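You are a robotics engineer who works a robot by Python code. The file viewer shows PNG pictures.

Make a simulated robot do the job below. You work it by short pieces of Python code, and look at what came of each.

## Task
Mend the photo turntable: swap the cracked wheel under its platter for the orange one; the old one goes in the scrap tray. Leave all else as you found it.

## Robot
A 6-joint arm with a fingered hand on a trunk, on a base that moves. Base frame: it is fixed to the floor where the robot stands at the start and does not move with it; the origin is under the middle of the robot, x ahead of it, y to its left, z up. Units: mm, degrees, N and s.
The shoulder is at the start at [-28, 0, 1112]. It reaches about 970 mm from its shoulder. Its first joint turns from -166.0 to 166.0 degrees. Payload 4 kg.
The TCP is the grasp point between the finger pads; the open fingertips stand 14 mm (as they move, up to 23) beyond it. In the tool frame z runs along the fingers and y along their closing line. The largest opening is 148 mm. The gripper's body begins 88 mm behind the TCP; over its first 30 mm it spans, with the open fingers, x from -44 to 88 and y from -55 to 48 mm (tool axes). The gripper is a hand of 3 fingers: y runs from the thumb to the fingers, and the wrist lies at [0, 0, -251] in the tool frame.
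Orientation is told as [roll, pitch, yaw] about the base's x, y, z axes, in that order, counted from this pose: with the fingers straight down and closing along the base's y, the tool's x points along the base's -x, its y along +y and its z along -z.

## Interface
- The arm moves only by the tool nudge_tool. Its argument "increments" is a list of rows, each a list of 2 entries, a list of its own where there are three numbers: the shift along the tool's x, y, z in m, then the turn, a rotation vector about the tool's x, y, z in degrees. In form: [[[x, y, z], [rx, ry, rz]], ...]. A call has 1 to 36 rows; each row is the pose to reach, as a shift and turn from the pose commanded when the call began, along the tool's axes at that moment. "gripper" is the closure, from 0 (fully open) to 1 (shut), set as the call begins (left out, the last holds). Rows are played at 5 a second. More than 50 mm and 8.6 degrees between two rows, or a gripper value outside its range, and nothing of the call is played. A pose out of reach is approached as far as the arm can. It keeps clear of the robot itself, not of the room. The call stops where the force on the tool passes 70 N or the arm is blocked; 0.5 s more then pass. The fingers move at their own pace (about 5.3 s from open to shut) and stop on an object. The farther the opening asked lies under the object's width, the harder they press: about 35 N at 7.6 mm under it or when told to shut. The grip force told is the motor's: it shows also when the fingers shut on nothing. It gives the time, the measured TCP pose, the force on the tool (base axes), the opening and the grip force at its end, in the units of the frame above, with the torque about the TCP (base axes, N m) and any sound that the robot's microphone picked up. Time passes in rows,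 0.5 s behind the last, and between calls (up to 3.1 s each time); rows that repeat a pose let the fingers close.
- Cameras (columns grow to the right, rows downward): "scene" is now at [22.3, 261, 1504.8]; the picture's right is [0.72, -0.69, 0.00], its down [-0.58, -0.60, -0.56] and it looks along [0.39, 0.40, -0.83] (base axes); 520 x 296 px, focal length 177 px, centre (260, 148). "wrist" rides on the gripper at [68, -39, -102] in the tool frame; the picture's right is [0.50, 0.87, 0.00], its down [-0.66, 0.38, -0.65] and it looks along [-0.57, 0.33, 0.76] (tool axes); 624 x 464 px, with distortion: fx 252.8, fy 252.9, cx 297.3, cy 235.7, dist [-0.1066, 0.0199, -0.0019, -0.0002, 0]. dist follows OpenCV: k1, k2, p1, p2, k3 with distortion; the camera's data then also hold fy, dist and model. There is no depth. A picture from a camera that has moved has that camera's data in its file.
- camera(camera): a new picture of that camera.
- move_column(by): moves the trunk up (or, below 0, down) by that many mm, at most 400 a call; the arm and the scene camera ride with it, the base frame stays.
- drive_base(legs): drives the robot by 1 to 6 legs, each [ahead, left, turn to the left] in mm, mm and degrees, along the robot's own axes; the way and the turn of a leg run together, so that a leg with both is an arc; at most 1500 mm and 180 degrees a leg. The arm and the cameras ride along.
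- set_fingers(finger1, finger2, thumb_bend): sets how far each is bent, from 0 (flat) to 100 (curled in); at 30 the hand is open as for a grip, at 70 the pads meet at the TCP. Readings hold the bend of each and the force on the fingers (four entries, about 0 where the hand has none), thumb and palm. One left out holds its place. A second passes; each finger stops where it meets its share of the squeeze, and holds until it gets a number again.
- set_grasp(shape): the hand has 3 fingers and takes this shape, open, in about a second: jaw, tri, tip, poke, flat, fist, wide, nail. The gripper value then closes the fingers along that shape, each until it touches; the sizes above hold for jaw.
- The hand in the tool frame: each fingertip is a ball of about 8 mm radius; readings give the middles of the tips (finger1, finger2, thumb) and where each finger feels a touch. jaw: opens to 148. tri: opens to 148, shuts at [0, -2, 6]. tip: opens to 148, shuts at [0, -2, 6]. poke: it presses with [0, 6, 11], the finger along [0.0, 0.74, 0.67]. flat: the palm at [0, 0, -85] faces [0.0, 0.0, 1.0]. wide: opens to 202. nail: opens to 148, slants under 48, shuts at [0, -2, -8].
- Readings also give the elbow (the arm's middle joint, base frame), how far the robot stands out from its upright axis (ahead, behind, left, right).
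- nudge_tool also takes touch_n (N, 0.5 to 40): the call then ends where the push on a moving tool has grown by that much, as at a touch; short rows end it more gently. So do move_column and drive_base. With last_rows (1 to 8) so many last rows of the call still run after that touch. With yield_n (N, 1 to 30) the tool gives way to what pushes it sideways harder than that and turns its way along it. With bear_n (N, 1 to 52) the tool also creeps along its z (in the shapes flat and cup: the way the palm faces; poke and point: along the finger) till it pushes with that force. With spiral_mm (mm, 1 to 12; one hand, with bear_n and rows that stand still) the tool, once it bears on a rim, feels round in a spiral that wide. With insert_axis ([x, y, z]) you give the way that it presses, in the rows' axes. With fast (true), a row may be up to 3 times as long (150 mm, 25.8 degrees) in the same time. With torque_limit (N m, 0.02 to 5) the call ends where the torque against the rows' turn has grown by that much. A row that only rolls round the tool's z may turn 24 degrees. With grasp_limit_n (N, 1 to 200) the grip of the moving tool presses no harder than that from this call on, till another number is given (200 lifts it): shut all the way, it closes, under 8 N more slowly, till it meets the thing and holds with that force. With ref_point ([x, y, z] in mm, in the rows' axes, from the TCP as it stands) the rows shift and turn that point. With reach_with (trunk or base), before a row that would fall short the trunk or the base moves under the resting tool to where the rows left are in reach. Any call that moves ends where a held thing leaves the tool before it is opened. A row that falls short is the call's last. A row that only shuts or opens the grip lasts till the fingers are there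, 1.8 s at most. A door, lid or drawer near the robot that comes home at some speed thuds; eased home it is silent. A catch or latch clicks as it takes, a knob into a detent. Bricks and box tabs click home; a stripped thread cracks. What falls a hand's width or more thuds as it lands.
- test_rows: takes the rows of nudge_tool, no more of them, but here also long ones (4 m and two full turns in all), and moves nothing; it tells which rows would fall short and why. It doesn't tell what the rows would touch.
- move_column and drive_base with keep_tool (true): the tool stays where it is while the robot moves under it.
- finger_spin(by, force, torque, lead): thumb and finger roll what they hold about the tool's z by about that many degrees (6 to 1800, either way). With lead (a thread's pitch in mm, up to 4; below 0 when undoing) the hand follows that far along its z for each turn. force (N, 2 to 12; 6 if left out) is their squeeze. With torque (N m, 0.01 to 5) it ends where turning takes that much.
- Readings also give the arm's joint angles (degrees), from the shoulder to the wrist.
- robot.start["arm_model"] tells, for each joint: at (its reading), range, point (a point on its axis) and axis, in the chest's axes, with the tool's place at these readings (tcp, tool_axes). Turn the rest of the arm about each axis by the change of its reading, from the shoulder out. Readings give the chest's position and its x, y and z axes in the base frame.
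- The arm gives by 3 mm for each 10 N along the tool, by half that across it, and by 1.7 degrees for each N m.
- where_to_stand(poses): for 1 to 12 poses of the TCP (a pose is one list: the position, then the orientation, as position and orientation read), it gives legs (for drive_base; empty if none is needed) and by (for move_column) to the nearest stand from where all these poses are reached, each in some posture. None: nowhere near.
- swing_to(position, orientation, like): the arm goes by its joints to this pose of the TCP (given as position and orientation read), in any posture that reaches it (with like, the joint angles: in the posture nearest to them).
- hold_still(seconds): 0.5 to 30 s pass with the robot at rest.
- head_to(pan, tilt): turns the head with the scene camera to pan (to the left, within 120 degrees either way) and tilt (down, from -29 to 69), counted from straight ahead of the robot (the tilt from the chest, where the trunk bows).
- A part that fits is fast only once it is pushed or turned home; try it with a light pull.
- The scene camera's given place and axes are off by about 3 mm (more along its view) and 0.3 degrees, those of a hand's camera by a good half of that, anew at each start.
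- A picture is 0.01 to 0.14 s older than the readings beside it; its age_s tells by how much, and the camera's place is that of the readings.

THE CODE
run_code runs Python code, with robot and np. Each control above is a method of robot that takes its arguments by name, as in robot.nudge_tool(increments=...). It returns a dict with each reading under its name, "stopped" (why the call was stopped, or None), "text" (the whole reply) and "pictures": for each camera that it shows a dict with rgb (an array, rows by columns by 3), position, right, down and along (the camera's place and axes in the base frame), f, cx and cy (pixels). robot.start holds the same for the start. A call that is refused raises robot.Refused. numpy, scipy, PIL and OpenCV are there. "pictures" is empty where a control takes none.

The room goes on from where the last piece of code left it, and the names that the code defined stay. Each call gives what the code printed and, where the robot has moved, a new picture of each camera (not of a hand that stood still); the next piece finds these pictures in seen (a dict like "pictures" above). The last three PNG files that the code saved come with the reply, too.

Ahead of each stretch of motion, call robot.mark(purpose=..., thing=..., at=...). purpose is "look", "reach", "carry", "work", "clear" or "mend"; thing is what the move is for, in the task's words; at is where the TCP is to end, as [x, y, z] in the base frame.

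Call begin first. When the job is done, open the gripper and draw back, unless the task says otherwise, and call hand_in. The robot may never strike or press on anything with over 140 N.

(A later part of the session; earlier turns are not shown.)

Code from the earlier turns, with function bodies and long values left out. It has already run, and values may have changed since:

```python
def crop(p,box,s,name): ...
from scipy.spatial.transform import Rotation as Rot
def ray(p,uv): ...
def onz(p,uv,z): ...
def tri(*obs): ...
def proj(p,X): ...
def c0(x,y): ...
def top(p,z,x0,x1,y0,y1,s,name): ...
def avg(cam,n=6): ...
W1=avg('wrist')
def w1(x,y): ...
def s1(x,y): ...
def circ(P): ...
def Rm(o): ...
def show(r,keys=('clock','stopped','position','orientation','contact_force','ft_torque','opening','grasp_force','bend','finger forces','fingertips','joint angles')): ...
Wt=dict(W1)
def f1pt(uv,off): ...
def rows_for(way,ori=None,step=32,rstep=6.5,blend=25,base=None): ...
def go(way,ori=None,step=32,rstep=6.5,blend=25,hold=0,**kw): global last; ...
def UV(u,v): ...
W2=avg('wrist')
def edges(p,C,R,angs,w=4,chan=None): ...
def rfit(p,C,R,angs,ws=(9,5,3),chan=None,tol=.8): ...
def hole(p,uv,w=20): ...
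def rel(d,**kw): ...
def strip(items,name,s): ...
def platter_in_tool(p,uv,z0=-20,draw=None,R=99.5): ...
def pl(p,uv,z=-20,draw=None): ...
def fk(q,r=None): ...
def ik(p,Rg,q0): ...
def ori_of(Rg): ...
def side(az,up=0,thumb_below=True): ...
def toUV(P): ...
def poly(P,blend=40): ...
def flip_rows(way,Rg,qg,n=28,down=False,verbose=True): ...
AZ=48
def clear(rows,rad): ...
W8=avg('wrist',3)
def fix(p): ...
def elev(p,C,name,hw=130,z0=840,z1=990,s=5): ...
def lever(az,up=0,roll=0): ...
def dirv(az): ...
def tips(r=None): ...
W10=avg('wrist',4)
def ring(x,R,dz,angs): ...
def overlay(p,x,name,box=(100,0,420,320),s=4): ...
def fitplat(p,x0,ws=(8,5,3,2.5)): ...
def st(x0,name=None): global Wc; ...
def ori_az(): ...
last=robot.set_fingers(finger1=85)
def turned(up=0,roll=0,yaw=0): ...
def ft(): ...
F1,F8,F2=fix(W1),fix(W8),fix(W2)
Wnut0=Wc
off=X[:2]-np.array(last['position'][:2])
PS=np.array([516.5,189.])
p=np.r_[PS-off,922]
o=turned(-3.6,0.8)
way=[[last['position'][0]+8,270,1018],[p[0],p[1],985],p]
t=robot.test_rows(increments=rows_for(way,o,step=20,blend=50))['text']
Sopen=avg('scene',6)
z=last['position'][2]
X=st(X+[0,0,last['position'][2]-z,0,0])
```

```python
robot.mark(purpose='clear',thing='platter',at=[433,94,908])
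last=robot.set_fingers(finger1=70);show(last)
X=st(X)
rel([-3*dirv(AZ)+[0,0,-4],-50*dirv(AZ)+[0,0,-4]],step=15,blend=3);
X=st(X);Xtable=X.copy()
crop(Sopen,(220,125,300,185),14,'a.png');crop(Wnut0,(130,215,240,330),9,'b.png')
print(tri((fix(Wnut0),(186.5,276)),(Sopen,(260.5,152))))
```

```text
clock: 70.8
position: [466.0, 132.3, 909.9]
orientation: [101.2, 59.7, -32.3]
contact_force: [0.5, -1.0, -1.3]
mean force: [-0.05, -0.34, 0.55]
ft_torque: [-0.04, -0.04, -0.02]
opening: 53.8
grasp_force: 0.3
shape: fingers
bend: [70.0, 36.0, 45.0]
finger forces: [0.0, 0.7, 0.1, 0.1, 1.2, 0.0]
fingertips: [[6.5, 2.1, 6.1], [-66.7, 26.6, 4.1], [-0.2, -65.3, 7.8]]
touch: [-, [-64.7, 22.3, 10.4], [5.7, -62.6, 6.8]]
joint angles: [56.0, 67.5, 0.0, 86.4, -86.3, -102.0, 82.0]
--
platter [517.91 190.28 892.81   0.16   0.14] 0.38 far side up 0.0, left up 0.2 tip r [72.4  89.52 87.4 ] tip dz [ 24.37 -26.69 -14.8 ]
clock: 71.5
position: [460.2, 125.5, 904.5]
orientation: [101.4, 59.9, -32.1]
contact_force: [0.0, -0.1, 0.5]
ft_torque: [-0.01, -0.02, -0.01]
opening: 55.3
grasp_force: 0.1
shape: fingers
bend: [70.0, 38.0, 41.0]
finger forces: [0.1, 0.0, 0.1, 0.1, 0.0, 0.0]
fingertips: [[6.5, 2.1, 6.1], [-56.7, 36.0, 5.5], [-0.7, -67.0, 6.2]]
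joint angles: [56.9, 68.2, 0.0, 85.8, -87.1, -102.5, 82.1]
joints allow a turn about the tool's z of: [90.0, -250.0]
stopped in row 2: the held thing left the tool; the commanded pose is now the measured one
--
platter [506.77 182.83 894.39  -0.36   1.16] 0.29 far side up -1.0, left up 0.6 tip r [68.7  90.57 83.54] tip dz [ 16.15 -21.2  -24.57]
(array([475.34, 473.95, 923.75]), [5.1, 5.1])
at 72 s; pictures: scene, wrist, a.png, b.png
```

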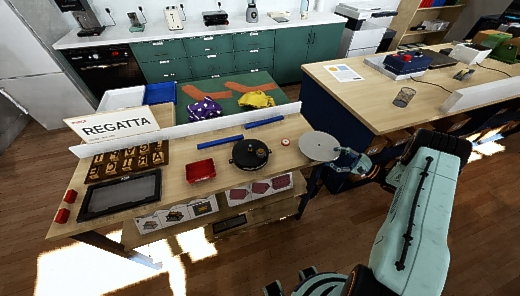

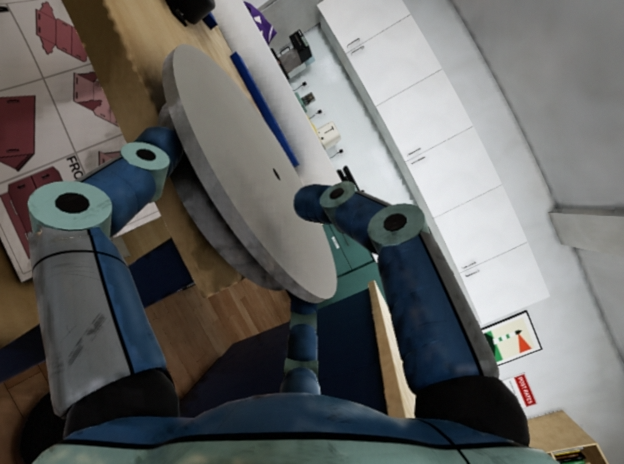

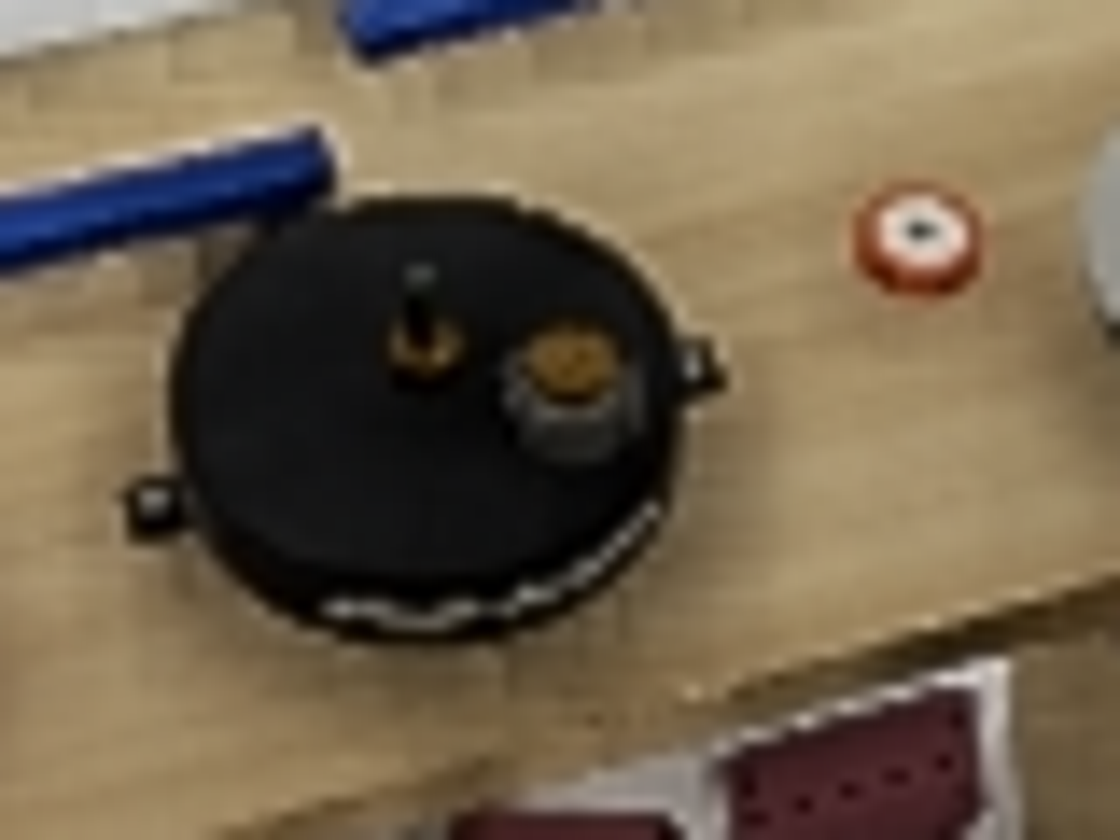

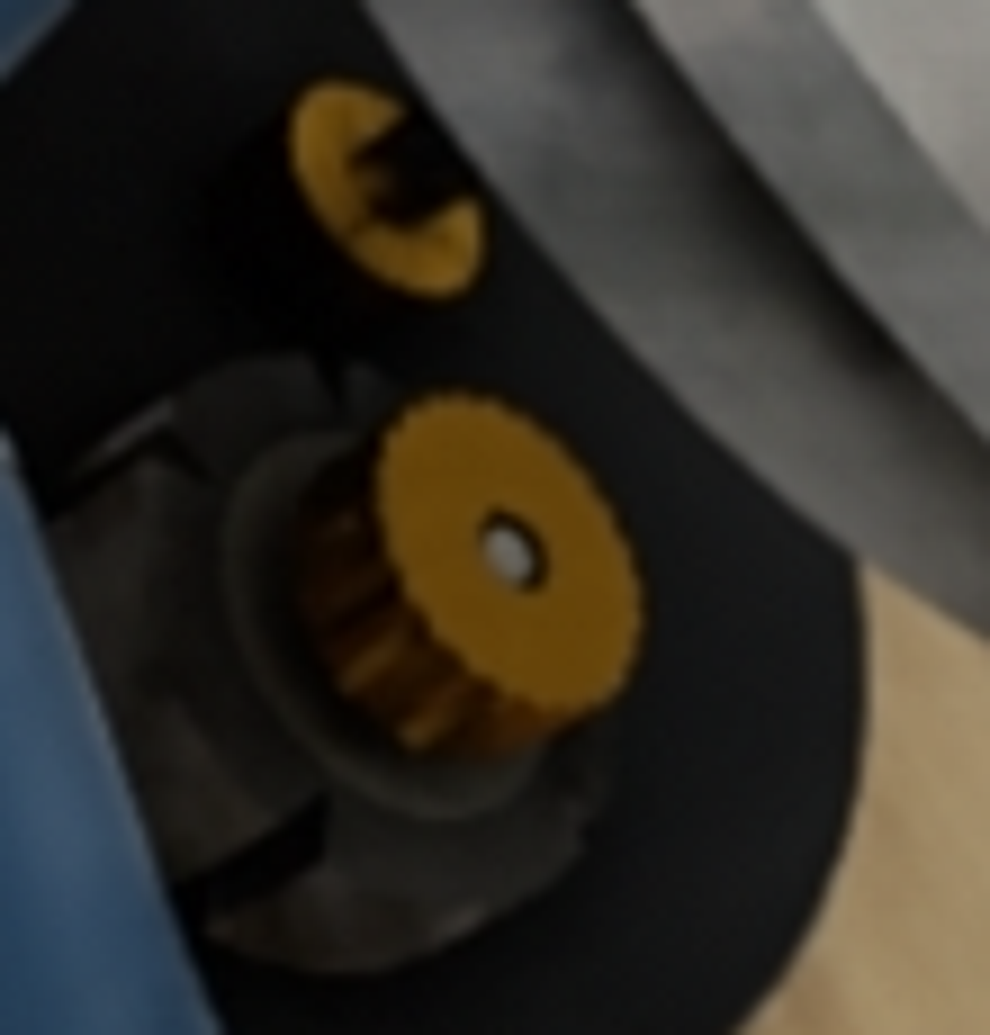

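```python
Xtable=st([517.9,190.3,892.8,0,0]);x,e=fitplat(fix(Wc),[517.9,190.3,892.8,0,0],ws=(4,3,2.5));print(x,e);overlay(fix(Wc),x,'a.png')
Fn=fix(Wnut0)
for z in (925,930,935): print(onz(Fn,(130+510/9,215+552/9),z),onz(Sopen,(220+572/14,125+360/14),z))
print('spindle top',onz(Sopen,(220+421/14,125+272/14),942),'bearing',onz(Fn,(130+388/9,215+190/9),909))
Rg=Rm([0,0,-10]);p0=np.array(last['position'])
rows=flip_rows([p0-55*dirv(AZ),p0-55*dirv(AZ)+[0,0,85],[470,400,1010],[483,467,975]],Rg,[0,33,0,85,0,55,-60],n=34,down=True)
print(robot.test_rows(increments=rows)['text'])
```

```text
platter [507.81 182.09 894.07  -0.21   1.01] 0.34 far side up -0.8, left up 0.6 tip r [68.76 89.85 84.55] tip dz [ 16.7  -20.68 -24.02]
[513.41 185.65 894.25  -0.61   1.75] 0.23
[480.61 471.56 925.  ] [476.07 474.82 925.  ]
[474.   469.43 930.  ] [471.74 475.26 930.  ]
[467.39 467.3  935.  ] [467.4  475.69 935.  ]
spindle top [502.69 520.49 942.  ] bearing [503.88 516.   909.  ]
[  58.   67.    0.   89.  -86. -101.   81.] [458. 121. 906.] 2.7 cam [328. 102. 944.]
[ 59.  64.   0.  94. -84. -98.  77.] [451. 113. 906.] 5.5 cam [320. 106. 948.]
[ 61.  60.   0. 102. -81. -93.  73.] [440. 102. 906.] 8.3 cam [312. 113. 954.]
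[ 62.  55.   0. 109. -76. -88.  68.] [430.  91. 911.] 8.3 cam [307. 121. 963.]
[ 62.  50.   0. 116. -72. -83.  64.] [425.  85. 925.] 7.9 cam [307. 131. 977.]
[ 61.  44.   0. 122. -66. -78.  59.] [425.  84. 941.] 7.5 cam [312. 145. 991.]
[ 60.  38.   0. 126. -61. -73.  54.] [425.  85. 957.] 7.3 cam [ 318.  157. 1003.]
[ 57.  33.   0. 130. -55. -68.  50.] [425.  88. 972.] 6.8 cam [ 324.  171. 1014.]
[ 54.  28.   0. 134. -49. -63.  45.] [427.  98. 984.] 6.0 cam [ 330.  188. 1022.]
[ 50.  24.   0. 136. -42. -58.  41.] [429. 112. 991.] 5.2 cam [ 336.  207. 1026.]
[ 46.  21.   0. 138. -36. -53.  36.] [431. 128. 993.] 4.6 cam [ 341.  226. 1026.]
[ 42.  18.   0. 139. -30. -48.  31.] [434. 143. 994.] 4.2 cam [ 346.  244. 1025.]
[ 38.  16.   0. 139. -24. -43.  27.] [436. 159. 995.] 3.9 cam [ 350.  262. 1025.]
[ 34.  14.   0. 139. -19. -38.  22.] [438. 175. 996.] 3.6 cam [ 353.  278. 1026.]
[ 31.  12.   0. 139. -14. -33.  17.] [441. 191. 997.] 3.4 cam [ 355.  294. 1028.]
[ 28.  11.   0. 138.  -9. -28.  13.] [443. 206. 998.] 3.4 cam [ 357.  309. 1030.]
[ 25.  10.   0. 136.  -5. -23.   8.] [445. 222. 999.] 3.6 cam [ 358.  323. 1032.]
[ 22.   9.   0. 135.  -2. -18.   4.] [ 448.  238. 1001.] 3.9 cam [ 358.  336. 1036.]
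[ 21.   8.   0. 133.  -0. -13.  -1.] [ 450.  253. 1002.] 5.1 cam [ 356.  347. 1038.]
[ 19.   8.   0. 131.  -0.  -8.  -6.] [ 452.  269. 1003.] 6.4 cam [ 353.  356. 1041.]
[ 17.   8.   0. 129.  -0.  -3. -10.] [ 455.  285. 1004.] 6.5 cam [ 350.  365. 1044.]
[ 15.   8.   0. 126.  -0.   2. -15.] [ 457.  301. 1005.] 6.5 cam [ 348.  372. 1048.]
[ 14.   9.   0. 124.  -0.   7. -20.] [ 459.  316. 1006.] 6.6 cam [ 346.  379. 1052.]
[ 12.   9.   0. 121.  -0.  12. -24.] [ 461.  332. 1007.] 6.6 cam [ 345.  386. 1057.]
[ 10.  10.   0. 118.  -0.  17. -29.] [ 464.  348. 1008.] 6.7 cam [ 345.  392. 1062.]
[  9.  11.   0. 115.  -0.  22. -33.] [ 466.  364. 1009.] 6.7 cam [ 347.  398. 1068.]
[  7.  13.   0. 111.  -0.  27. -38.] [ 469.  379. 1009.] 6.8 cam [ 349.  403. 1073.]
[  5.  15.   0. 108.  -0.  32. -43.] [ 471.  395. 1007.] 6.9 cam [ 354.  409. 1077.]
[  4.  17.   0. 104.  -0.  37. -47.] [ 474.  410. 1003.] 6.9 cam [ 360.  414. 1080.]
[  3.  20.   0.  99.  -0.  42. -52.] [476. 425. 998.] 6.9 cam [ 367.  419. 1081.]
[  1.  23.   0.  95.  -0.  47. -56.] [479. 439. 991.] 6.9 cam [ 376.  424. 1081.]
[ -0.  26.   0.  90.  -0.  52. -61.] [482. 453. 983.] 6.9 cam [ 386.  429. 1080.]
[ -1.  28.   0.  87.  -0.  55. -64.] [484. 462. 978.] 4.6 cam [ 394.  433. 1079.]
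[ -1.  30.   0.  85.  -0.  57. -66.] [484. 467. 976.] 2.3 cam [ 398.  435. 1078.]
every row is in reach
fingertips at the last pose, as now bent (base frame): [[477.0, 472.0, 970.0], [545.0, 493.0, 971.0], [471.0, 402.0, 970.0]]
at 72 s; pictures: scene, wrist, a.png
```

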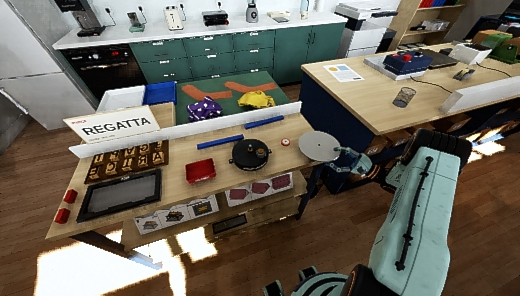

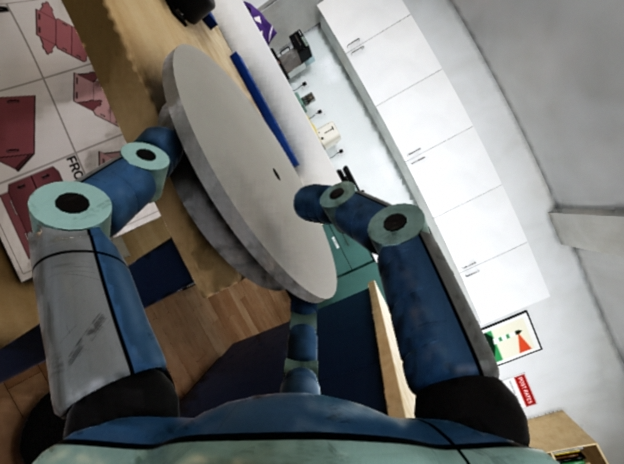

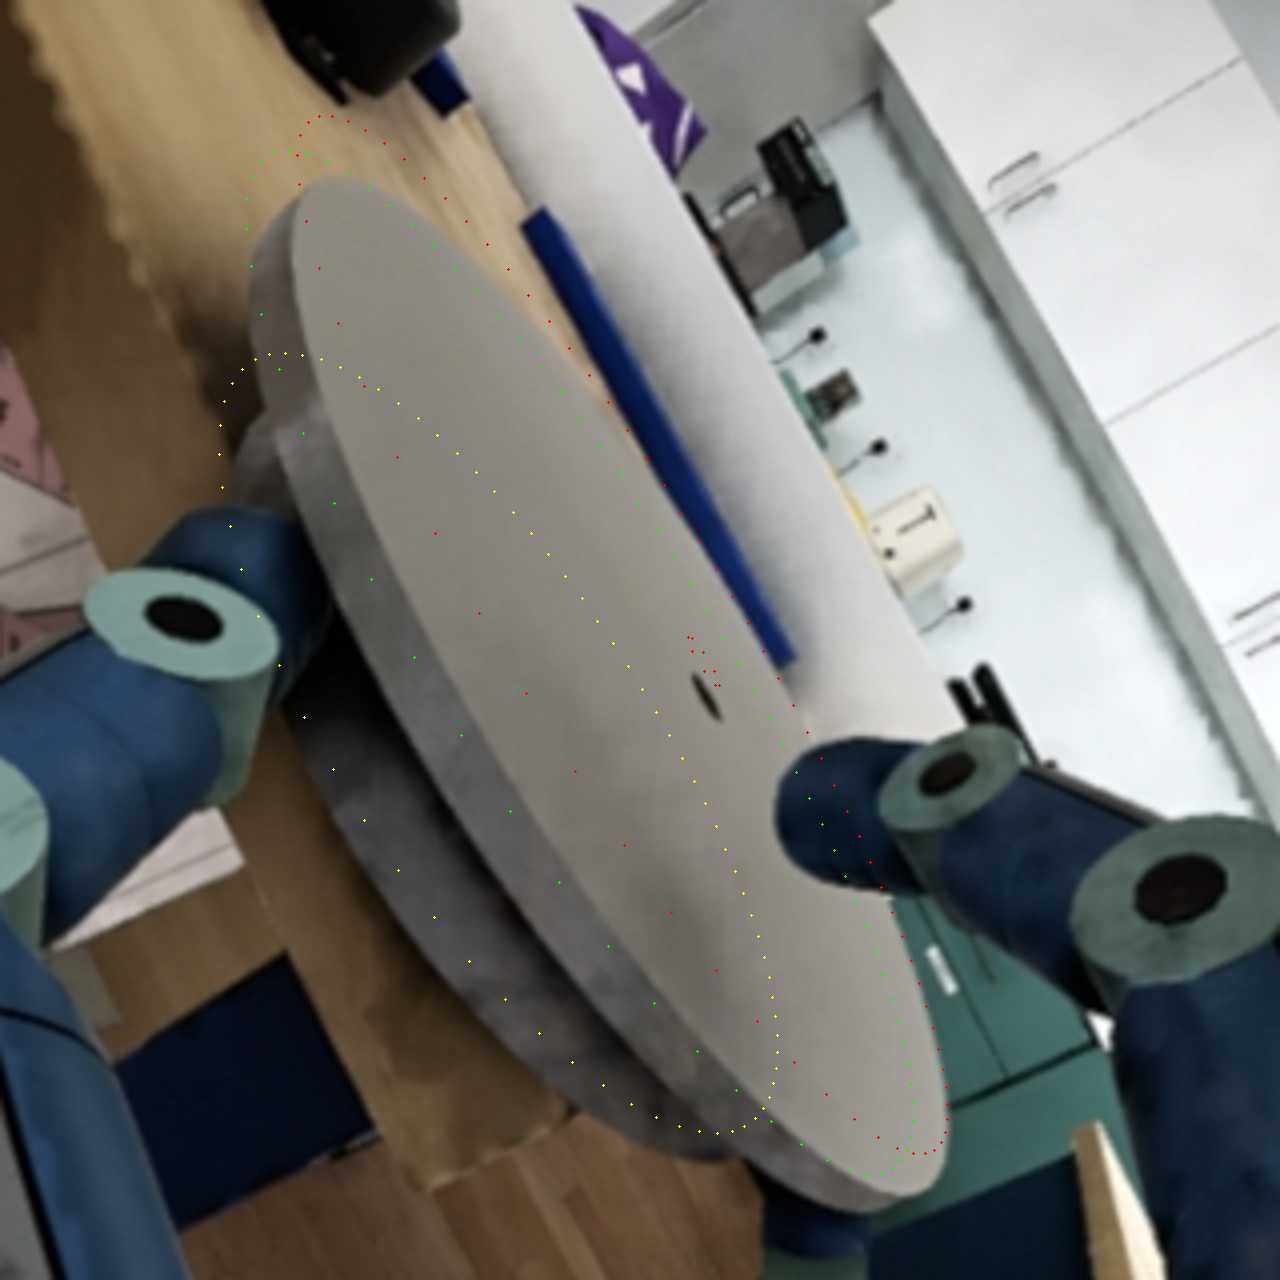

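```python
overlay(fix(Wc),Xtable,'a.png')
rel(-42*dirv(AZ),step=14);
Xtable=st(Xtable,'b.png')
p0=np.array(last['position'])
rows=flip_rows([p0-15*dirv(AZ)+[0,0,90],[465,400,1010],[473,471,972]],Rm([0,0,-15]),[0,33,0,85,0,55,-60],n=32,down=True,verbose=False)
print(robot.test_rows(increments=rows)['text'])
def clear2(rows,C,T0):
    p0=np.array(last['position']);Ra=Rm(last['orientation']);Rp=np.eye(3)
    for i,(d,rv) in enumerate(rows):
        Rr=Rot.from_rotvec(rv,degrees=True).as_matrix();a=p0+Ra@np.array(d)*1000;b=Ra@Rr
        T=a+np.array(list(T0)+[[80,-46,-102]])@b.T
        dd=np.hypot(np.maximum(0,np.linalg.norm(T[:,:2]-C[:2],axis=1)-100),np.maximum(0,T[:,2]-C[2]))
        print(i,a.round(),dd.round(),T[:,2].min().round(),round(np.degrees(Rot.from_matrix(Rp.T@Rr).magnitude()),1));Rp=Rr
clear2(rows,Xtable,last['fingertips'])
```

```text
clock: 73.2
position: [430.9, 93.6, 903.8]
orientation: [101.2, 59.7, -32.1]
contact_force: [-0.8, -0.1, 0.0]
ft_torque: [-0.02, 0.02, 0.01]
opening: 54.6
grasp_force: 0.1
shape: fingers
bend: [70.0, 38.0, 42.0]
finger forces: [0.1, 0.1, 0.1, 0.0, 0.0, 0.1]
fingertips: [[7.4, 4.9, 5.4], [-59.6, 32.7, 5.3], [-0.5, -64.9, 6.1]]
joint angles: [61.3, 69.1, 0.0, 84.7, -91.0, -104.3, 82.2]
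joints allow a turn about the tool's z of: [90.0, -250.0]
--
platter [517.1  180.42 890.74   0.16   0.02] 0.32 far side up 0.1, left up 0.1 tip r [117.78 124.68 129.03] tip dz [ 22.6  -21.38 -18.82]
every row is in reach
fingertips at the last pose, as now bent (base frame): [[468.0, 478.0, 969.0], [539.0, 489.0, 969.0], [457.0, 409.0, 968.0]]
0 [430.  93. 909.] [ 33.  28.  28. 153.] 875.0 2.6
1 [429.  92. 919.] [ 43.  36.  27. 156.] 885.0 5.3
2 [427.  90. 935.] [ 57.  49.  26. 160.] 898.0 8.1
3 [426.  88. 951.] [ 72.  67.  30. 165.] 910.0 8.2
4 [424.  87. 966.] [ 87.  85.  38. 170.] 921.0 8.2
5 [423.  91. 981.] [100. 101.  47. 174.] 933.0 7.7
6 [424. 103. 992.] [108. 109.  52. 175.] 940.0 6.8
7 [426. 118. 995.] [111. 111.  52. 173.] 942.0 6.0
8 [428. 134. 996.] [111. 111.  51. 171.] 941.0 5.5
9 [430. 150. 997.] [111. 113.  51. 170.] 941.0 5.1
10 [432. 165. 998.] [111. 115.  51. 170.] 941.0 4.6
11 [434. 181. 999.] [111. 119.  52. 172.] 942.0 4.2
12 [ 436.  197. 1000.] [111. 122.  54. 176.] 943.0 3.8
13 [ 438.  212. 1000.] [111. 125.  56. 181.] 944.0 3.5
14 [ 440.  228. 1001.] [112. 128.  61. 188.] 946.0 3.4
15 [ 443.  243. 1002.] [112. 130.  66. 196.] 948.0 3.6
16 [ 445.  259. 1003.] [112. 131.  73. 204.] 951.0 3.9
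17 [ 447.  275. 1004.] [114. 134.  80. 212.] 954.0 5.4
18 [ 449.  290. 1004.] [117. 136.  86. 220.] 957.0 6.6
19 [ 451.  306. 1005.] [121. 138.  93. 228.] 961.0 6.7
20 [ 453.  322. 1006.] [128. 139. 100. 236.] 965.0 6.7
21 [ 455.  337. 1007.] [135. 140. 108. 243.] 969.0 6.8
22 [ 457.  353. 1008.] [144. 143. 115. 250.] 974.0 6.8
23 [ 459.  369. 1008.] [154. 149. 122. 257.] 978.0 6.9
24 [ 461.  384. 1007.] [164. 156. 129. 263.] 981.0 7.0
25 [ 463.  400. 1004.] [173. 164. 134. 267.] 982.0 7.1
26 [ 465.  415. 1000.] [181. 173. 139. 270.] 982.0 7.2
27 [467. 429. 994.] [190. 183. 143. 271.] 979.0 7.2
28 [468. 443. 987.] [198. 194. 146. 271.] 976.0 7.2
29 [470. 457. 979.] [206. 207. 150. 271.] 971.0 7.2
30 [471. 467. 974.] [212. 216. 154. 270.] 968.0 4.8
31 [471. 471. 972.] [216. 221. 155. 270.] 966.0 2.4
at 73 s; pictures: scene, wrist, a.png, b.png
```

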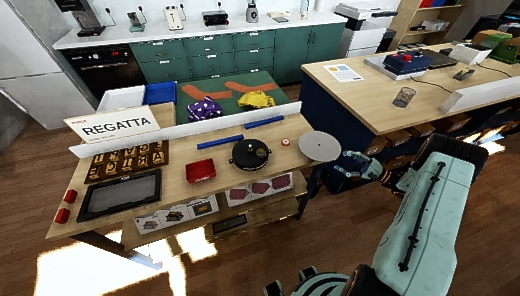

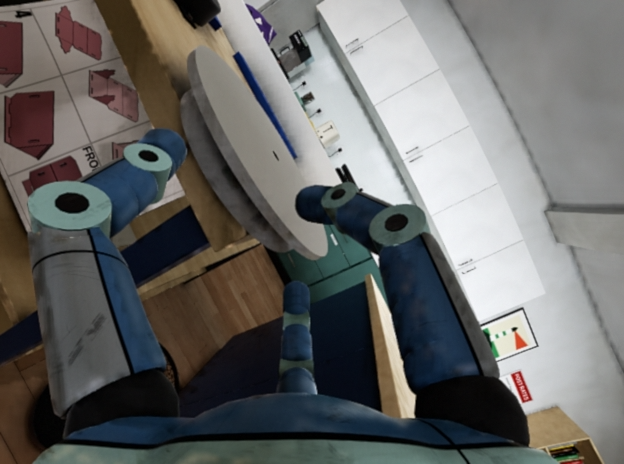

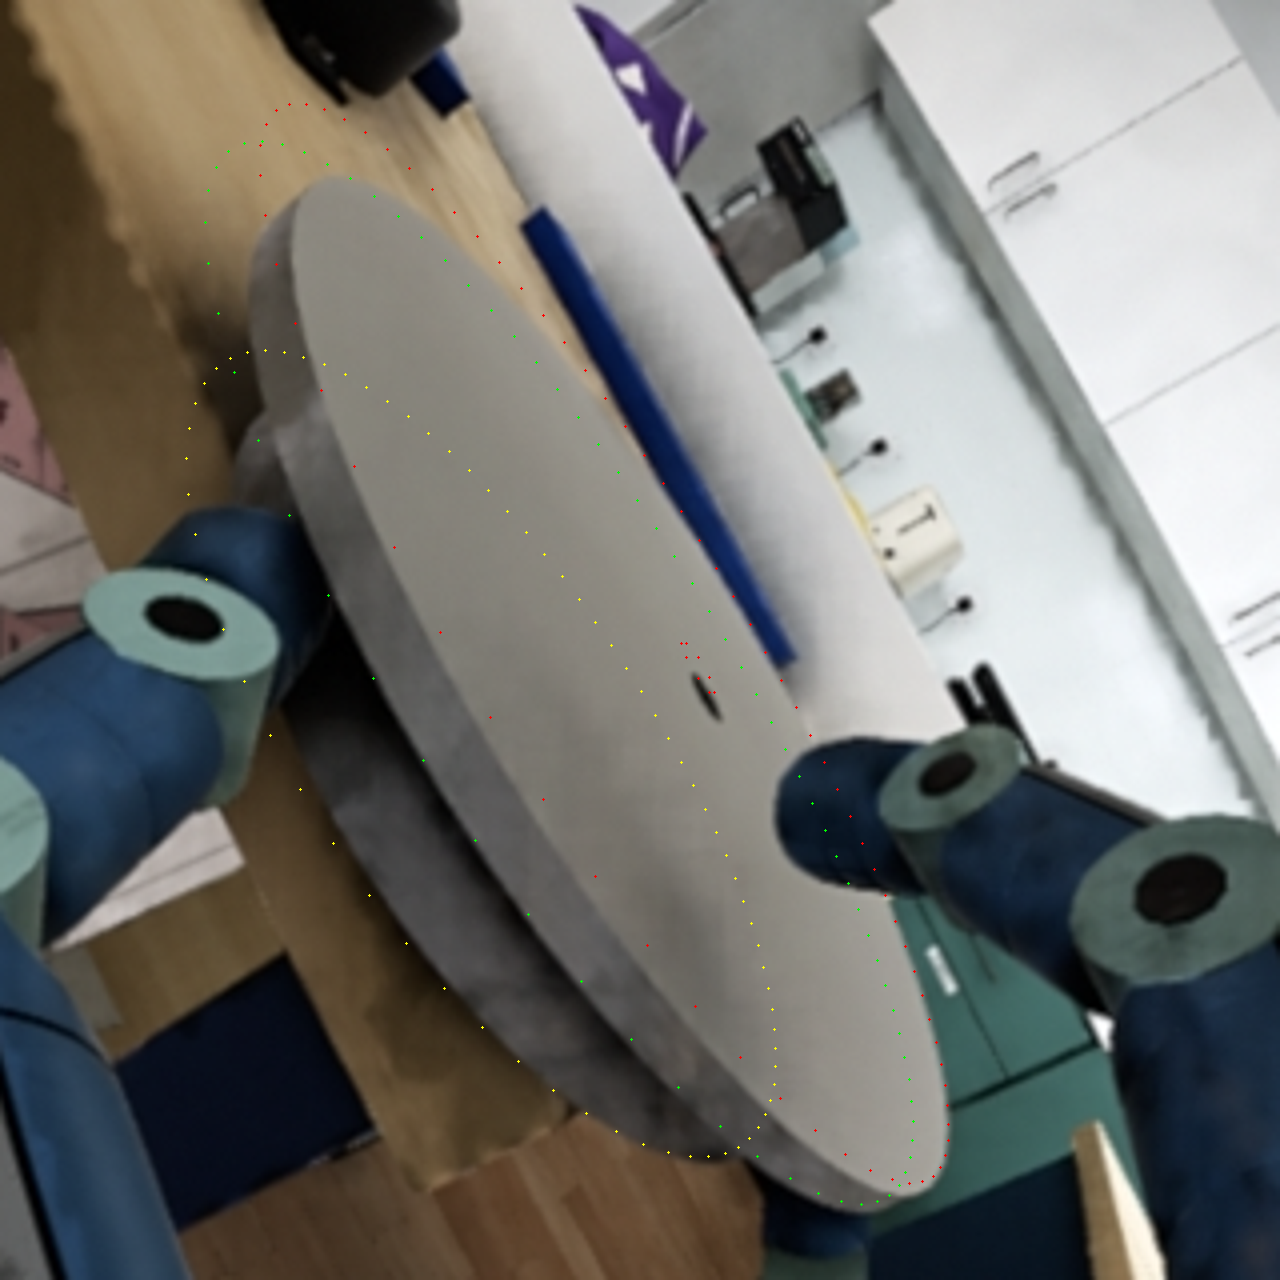

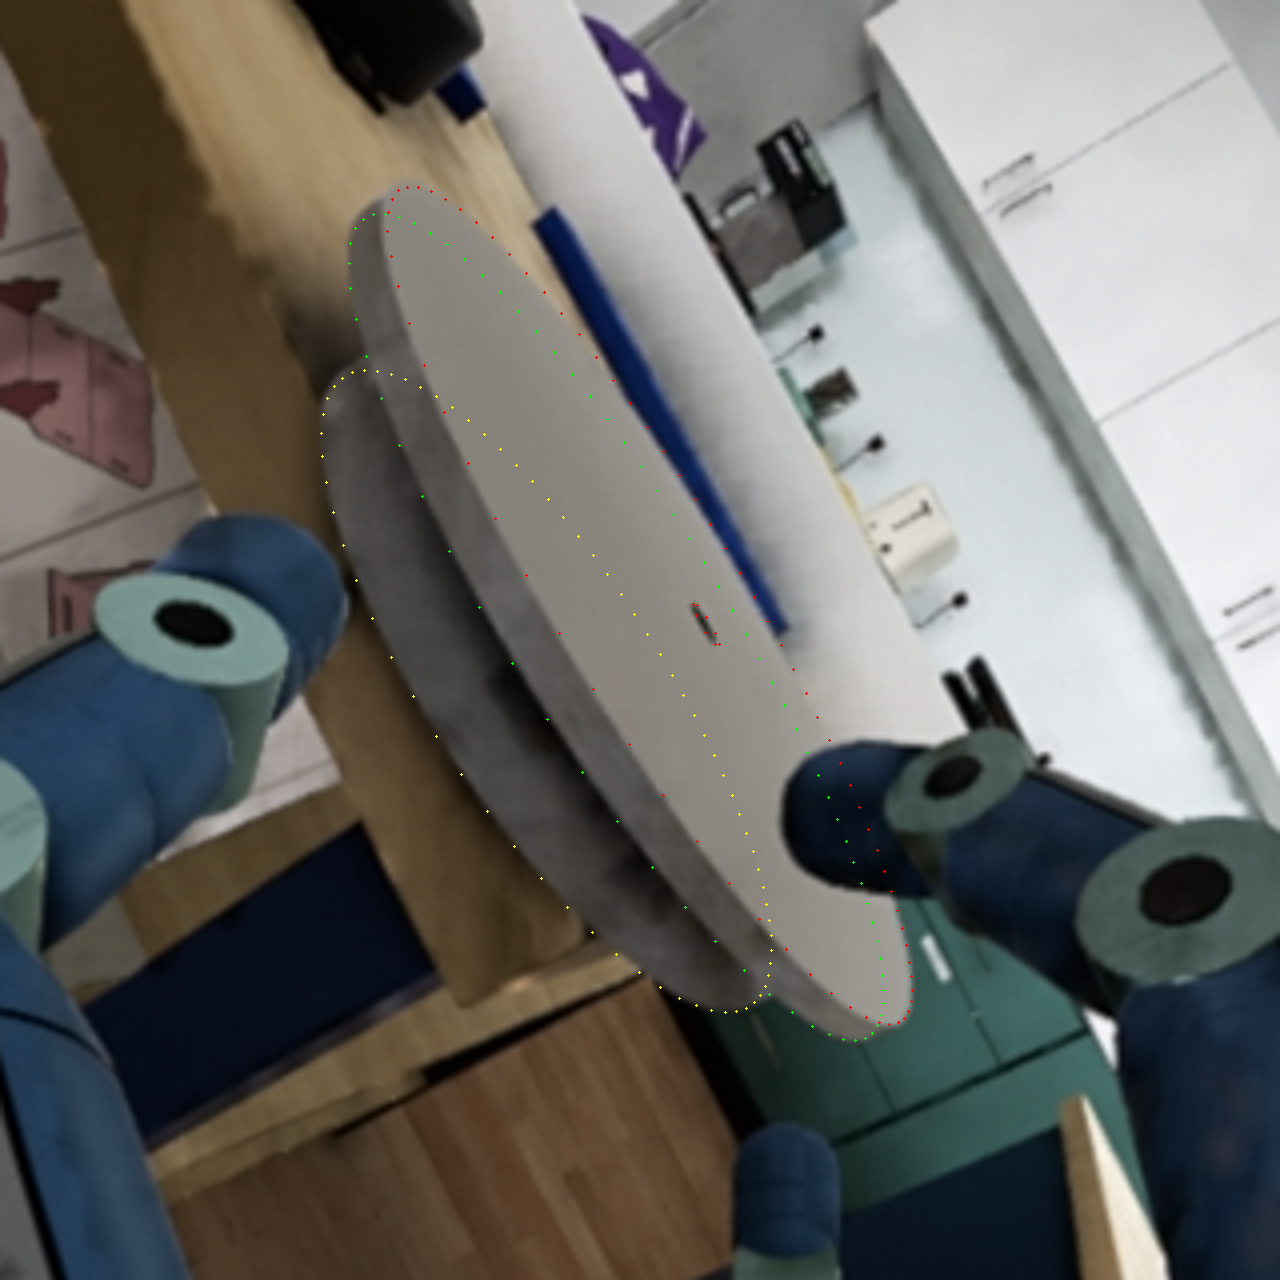

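```python
robot.mark(purpose='reach',thing='thumb nut on the cracked wheel',at=[473,471,932])
r=robot.set_grasp(shape='tip');show(r)
last=robot.nudge_tool(increments=rows,gripper=0.68);show(last)
Wn1=avg('wrist',5)
def bright(p,box,s,name,g=.6):
    q=dict(p);q['rgb']=(255*(p['rgb']/255.)**g).astype(np.uint8);crop(q,box,s,name)
bright(Wn1,(230,90,410,240),7,'a.png')
```

```text
clock: 74.1
position: [431.0, 93.8, 903.8]
orientation: [101.2, 59.7, -32.1]
contact_force: [-0.8, 0.5, -0.1]
ft_torque: [-0.02, -0.01, 0.01]
opening: 140.2
grasp_force: 0.1
shape: tip
bend: [31.0, 30.0, 32.0]
finger forces: [0.0, 0.0, 0.1, 0.1, 0.0, 0.0]
fingertips: [[70.6, 39.3, 6.4], [-69.9, 40.3, 6.7], [0.3, -82.4, 6.2]]
joint angles: [61.2, 69.1, 0.0, 84.7, -91.0, -104.3, 82.2]
--
clock: 81.0
position: [474.6, 470.6, 974.9]
orientation: [0.0, 0.1, -14.9]
contact_force: [-0.9, -0.2, -0.7]
ft_torque: [-0.02, -0.01, 0.01]
opening: 47.4
grasp_force: 0.1
shape: tip
bend: [57.0, 57.0, 57.0]
finger forces: [0.0, 0.0, 0.1, 0.0, 0.1, 0.0]
fingertips: [[26.0, 15.6, 5.3], [-27.4, 15.0, 5.7], [0.4, -31.3, 6.0]]
joint angles: [-2.0, 28.6, 0.0, 87.4, -0.2, 55.7, -60.4]
joints allow a turn about the tool's z of: [230.0, -110.0]
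--
at 81 s; pictures: scene, wrist, a.png
```

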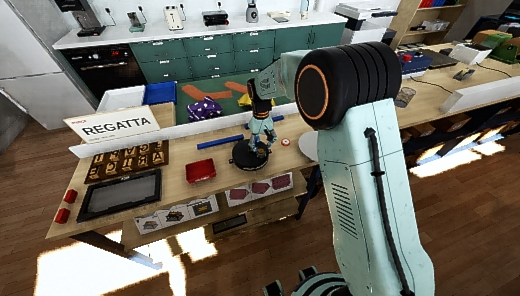

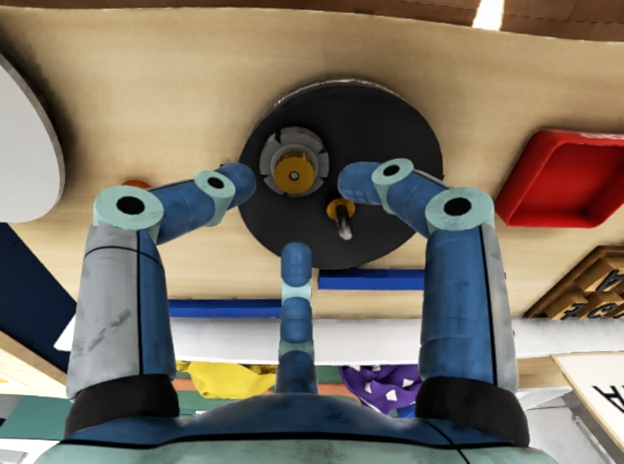

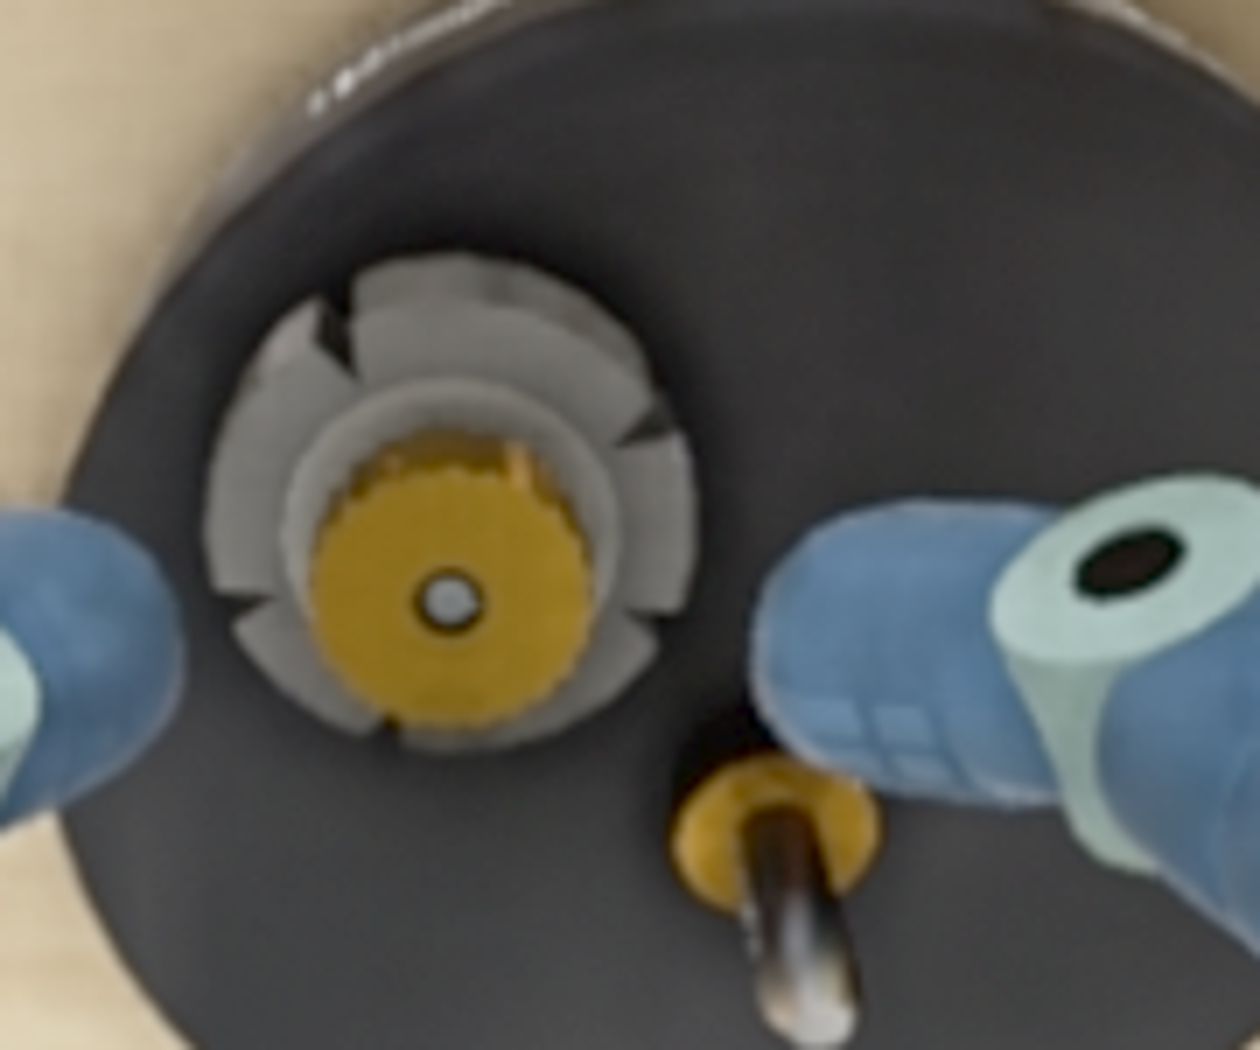

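```python
G1=fix(Wn1)
def n1(x,y): return (230+x/7,90+y/7)
def n0(x,y): return (130+x/9,215+y/9)
N,e=tri((G1,n1(450,601)),(Fn,n0(512,550)));print('nut',N,e)
print('bearing',tri((G1,n1(777,835)),(Fn,n0(388,190))))
print('crack tip',tri((G1,n1(360,382)),(Fn,n0(328,795))), tri((G1,n1(612,447)),(Fn,n0(208,480))),tri((G1,n1(620,615)),(Fn,n0(340,415))))
for z in (926,930): 
    print('nut top',z,circ([onz(G1,n1(*q),z) for q in [(308,605),(350,692),(450,730),(550,695),(596,600),(555,510),(450,468),(350,505)]])[:2],circ([onz(Fn,n0(*q),z) for q in [(378,470),(400,570),(480,675),(570,712),(642,620),(600,500),(530,420),(450,395)]])[:2])
for z in (914,918): print('wheel top',z,circ([onz(G1,n1(*q),z) for q in [(205,530),(280,690),(450,755),(620,695),(698,530),(620,385),(450,302),(260,385)]])[:2])
print('nut bottom front',[ (z,np.linalg.norm(onz(G1,n1(450,428),z)[:2]-N[:2]),np.linalg.norm(onz(Fn,n0(340,690),z)[:2]-N[:2])) for z in (914,916,918,920)])
print('spindle top',onz(G1,n1(812,1022),942),G1['position'])
print('tray',[onz(G1,q,895) for q in [(541,130),(505,225)]],[onz(F1,(340+x/8,200+y/8),895) for x,y in [(460,305),(782,462),(535,657),(225,520)]])
```

```text
nut [475.02 468.92 929.73] [0.9, 0.9]
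bearing (array([504.34, 515.31, 908.84]), [0.8, 0.8])
crack tip (array([462.  , 456.59, 917.51]), [0.5, 0.5]) (array([461.9 , 481.15, 917.13]), [1.0, 1.0]) (array([479.  , 487.47, 915.94]), [0.8, 0.8])
nut top 926 (array([477.64, 468.84]), np.float64(13.52)) (array([480.15, 471.31]), np.float64(13.58))
nut top 930 (array([475.61, 468.33]), np.float64(13.16)) (array([474.83, 469.6 ]), np.float64(13.1))
wheel top 914 (array([477.77, 468.58]), np.float64(24.09))
wheel top 918 (array([475.89, 468.12]), np.float64(23.5))
nut bottom front [(914, np.float64(9.943056489161728), np.float64(5.505894568759783)), (916, np.float64(10.751926572210005), np.float64(7.78573144446435)), (918, np.float64(11.5615110958121), np.float64(10.096795547718662)), (920, np.float64(12.371669804833616), np.float64(12.421669518371122))]
spindle top [504.61 513.56 942.  ] [ 401.61  449.9  1076.05]
tray [array([402.88, 641.97, 895.  ]), array([486.32, 684.85, 895.  ])] [array([403.86, 668.05, 895.  ]), array([376.45, 774.81, 895.  ]), array([459.45, 794.81, 895.  ]), array([483.51, 686.07, 895.  ])]
at 81 s; pictures: none, as the robot has not moved
```

```python
Wtf=fix(Wt)
def intool(p): q=dict(Wtf);q['rgb']=p['rgb'];return q
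rel([[.5,-1.3,-25],[.5,-1.3,-42.5]],step=8,gripper=0.75,touch_n=2);
Wn2=avg('wrist',4);bright(Wn2,(210,140,390,290),7,'a.png')
q=intool(Wn2);print(rfit(q,[0,0,3],13.1,np.arange(60,240,8),ws=(7,4,2),chan=[1,0,-1]))
```

```text
clock: 83.4
position: [473.8, 469.2, 930.6]
orientation: [0.1, 0.0, -14.9]
contact_force: [-0.3, 1.2, -0.5]
ft_torque: [-0.01, 0.0, -0.01]
opening: 38.7
grasp_force: 0.0
shape: tip
bend: [60.0, 60.0, 59.0]
finger forces: [0.0, 0.0, 0.0, 0.0, 0.0, 0.0]
fingertips: [[22.7, 13.5, 6.5], [-23.7, 13.0, 5.4], [-0.4, -26.9, 5.8]]
joint angles: [-1.9, 31.9, 0.0, 89.4, -0.2, 50.3, -60.6]
joints allow a turn about the tool's z of: [230.0, -110.0]
--
(array([-1.45, -0.34,  3.  ]), np.float64(12.93401837739915), array([[320.88, 218.81],
       [319.93, 221.59],
       [319.28, 224.43],
       [317.63, 226.87],
       [316.01, 229.37],
       [313.59, 231.23],
       [311.31, 233.34],
       [308.52, 234.84],
       [305.59, 236.21],
       [302.42, 237.07],
       [299.2 , 237.98],
       [295.84, 238.04],
       [292.49, 237.86],
       [289.17, 237.52],
       [285.97, 236.64],
       [282.82, 235.71],
       [280.12, 233.92],
       [277.45, 232.28],
       [275.19, 230.2 ],
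       [273.06, 228.09],
       [271.8 , 225.43],
       [270.26, 222.98],
       [269.62, 220.19]]), (23, 23, 0.1))
at 83 s; pictures: scene, wrist, a.png
```

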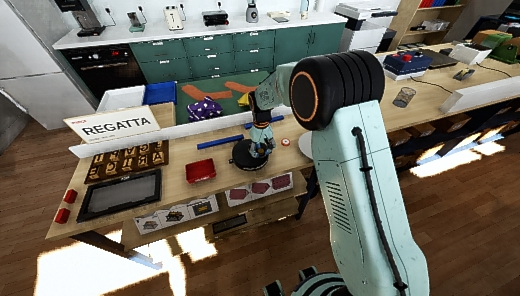

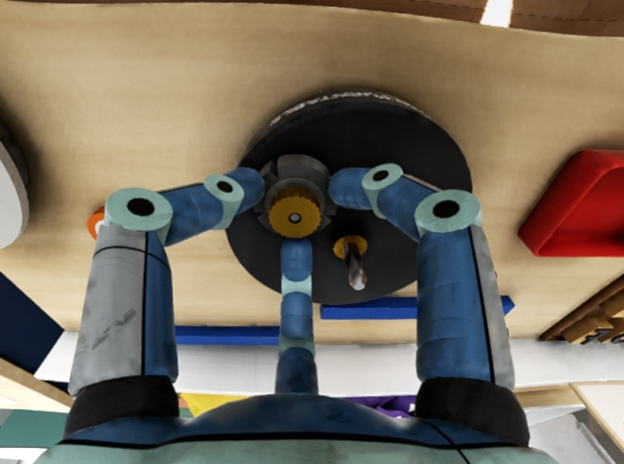

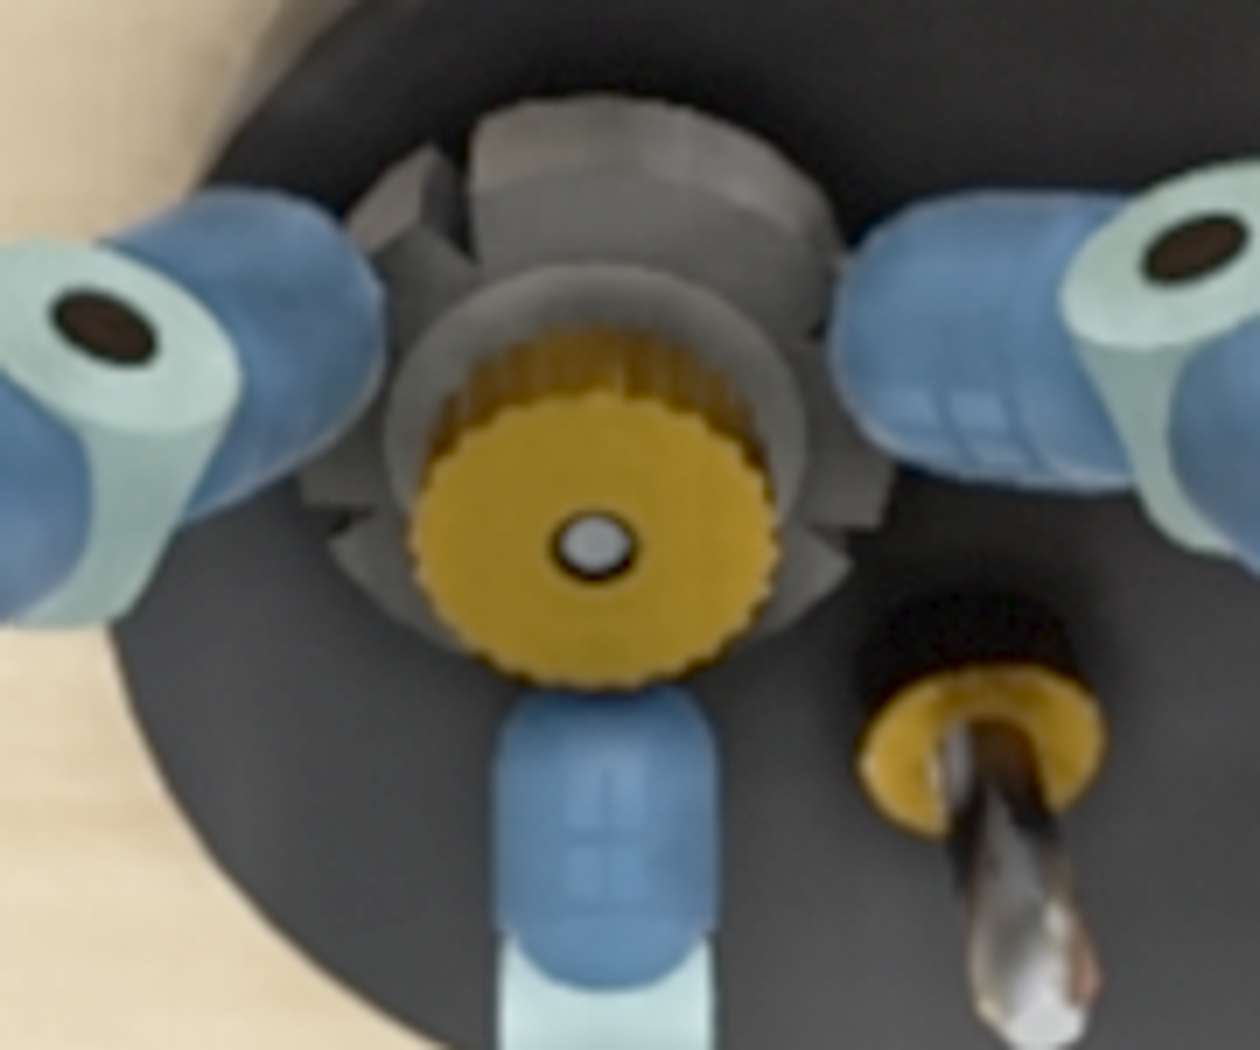

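```python
G2=fix(Wn2)
def n2(x,y): return (210+x/7,140+y/7)
def totool(p,X):
    A=np.c_[p['right'],p['down'],p['along']]@np.c_[Wt['right'],Wt['down'],Wt['along']].T
    return A.T@(np.array(X)-p['position'])+Wtf['position']
print(G2['position'],fk(last['joint angles'])[0])
for obs in ([(G1,n1(450,601)),(G2,n2(595,546))],[(Fn,n0(512,550)),(G2,n2(595,546))],[(G1,n1(360,382)),(G2,n2(480,268))],[(G1,n1(777,835)),(G2,n2(982,755))],[(G1,n1(620,615)),(G2,n2(806,527))]):
    X_,e=tri(*obs);print(X_,e,totool(G2,X_))
for z in (-2,0,2,4): print(onz(q,n2(595,546),z))
```

```text
[ 400.01  450.01 1032.16] [475.63 470.04 931.77]
[475.9  469.05 928.18] [0.8, 0.8] [-2.58 -0.58  4.76]
[474.28 469.49 930.05] [0.1, 0.1] [-0.9  -0.56  2.89]
[463.33 456.9  914.22] [0.7, 0.7] [  6.49 -15.58  18.67]
[502.78 514.25 911.18] [0.8, 0.8] [-17.09  49.88  21.95]
[479.46 487.77 914.75] [0.9, 0.9] [-1.27 18.37 18.26]
[ 2.26 -2.41 -2.  ]
[ 0.95 -1.68  0.  ]
[-0.36 -0.95  2.  ]
[-1.67 -0.22  4.  ]
at 83 s; pictures: none, as the robot has not moved
```

```python
Pnut=np.array(last['position'])
robot.mark(purpose='work',thing='thumb nut on the cracked wheel',at=[474,469,941])
last=robot.finger_spin(by=-360,lead=-1.25,force=8);show(last)
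Wn3=avg('wrist',4);bright(Wn3,(210,140,390,290),7,'a.png')
```

```text
clock: 144.1
position: [473.2, 470.3, 944.3]
orientation: [-0.1, -1.3, 96.2]
contact_force: [-0.1, 0.3, 0.1]
mean force: [-0.17, -0.08, -0.16]
ft_torque: [0.0, 0.03, 0.0]
opening: 88.9
grasp_force: 0.0
shape: tip
bend: [46.0, 46.0, 45.0]
finger forces: [0.0, 0.1, 0.0, 0.0, 0.0, 0.0]
fingertips: [[45.2, 26.4, 6.2], [-45.9, 26.4, 6.2], [0.0, -53.3, 6.2]]
joint angles: [-1.3, 30.7, 0.0, 89.4, 1.2, 51.4, -172.7]
fingers rolled: -271.0
strokes: 6
--
at 144 s; pictures: scene, wrist, a.png
```

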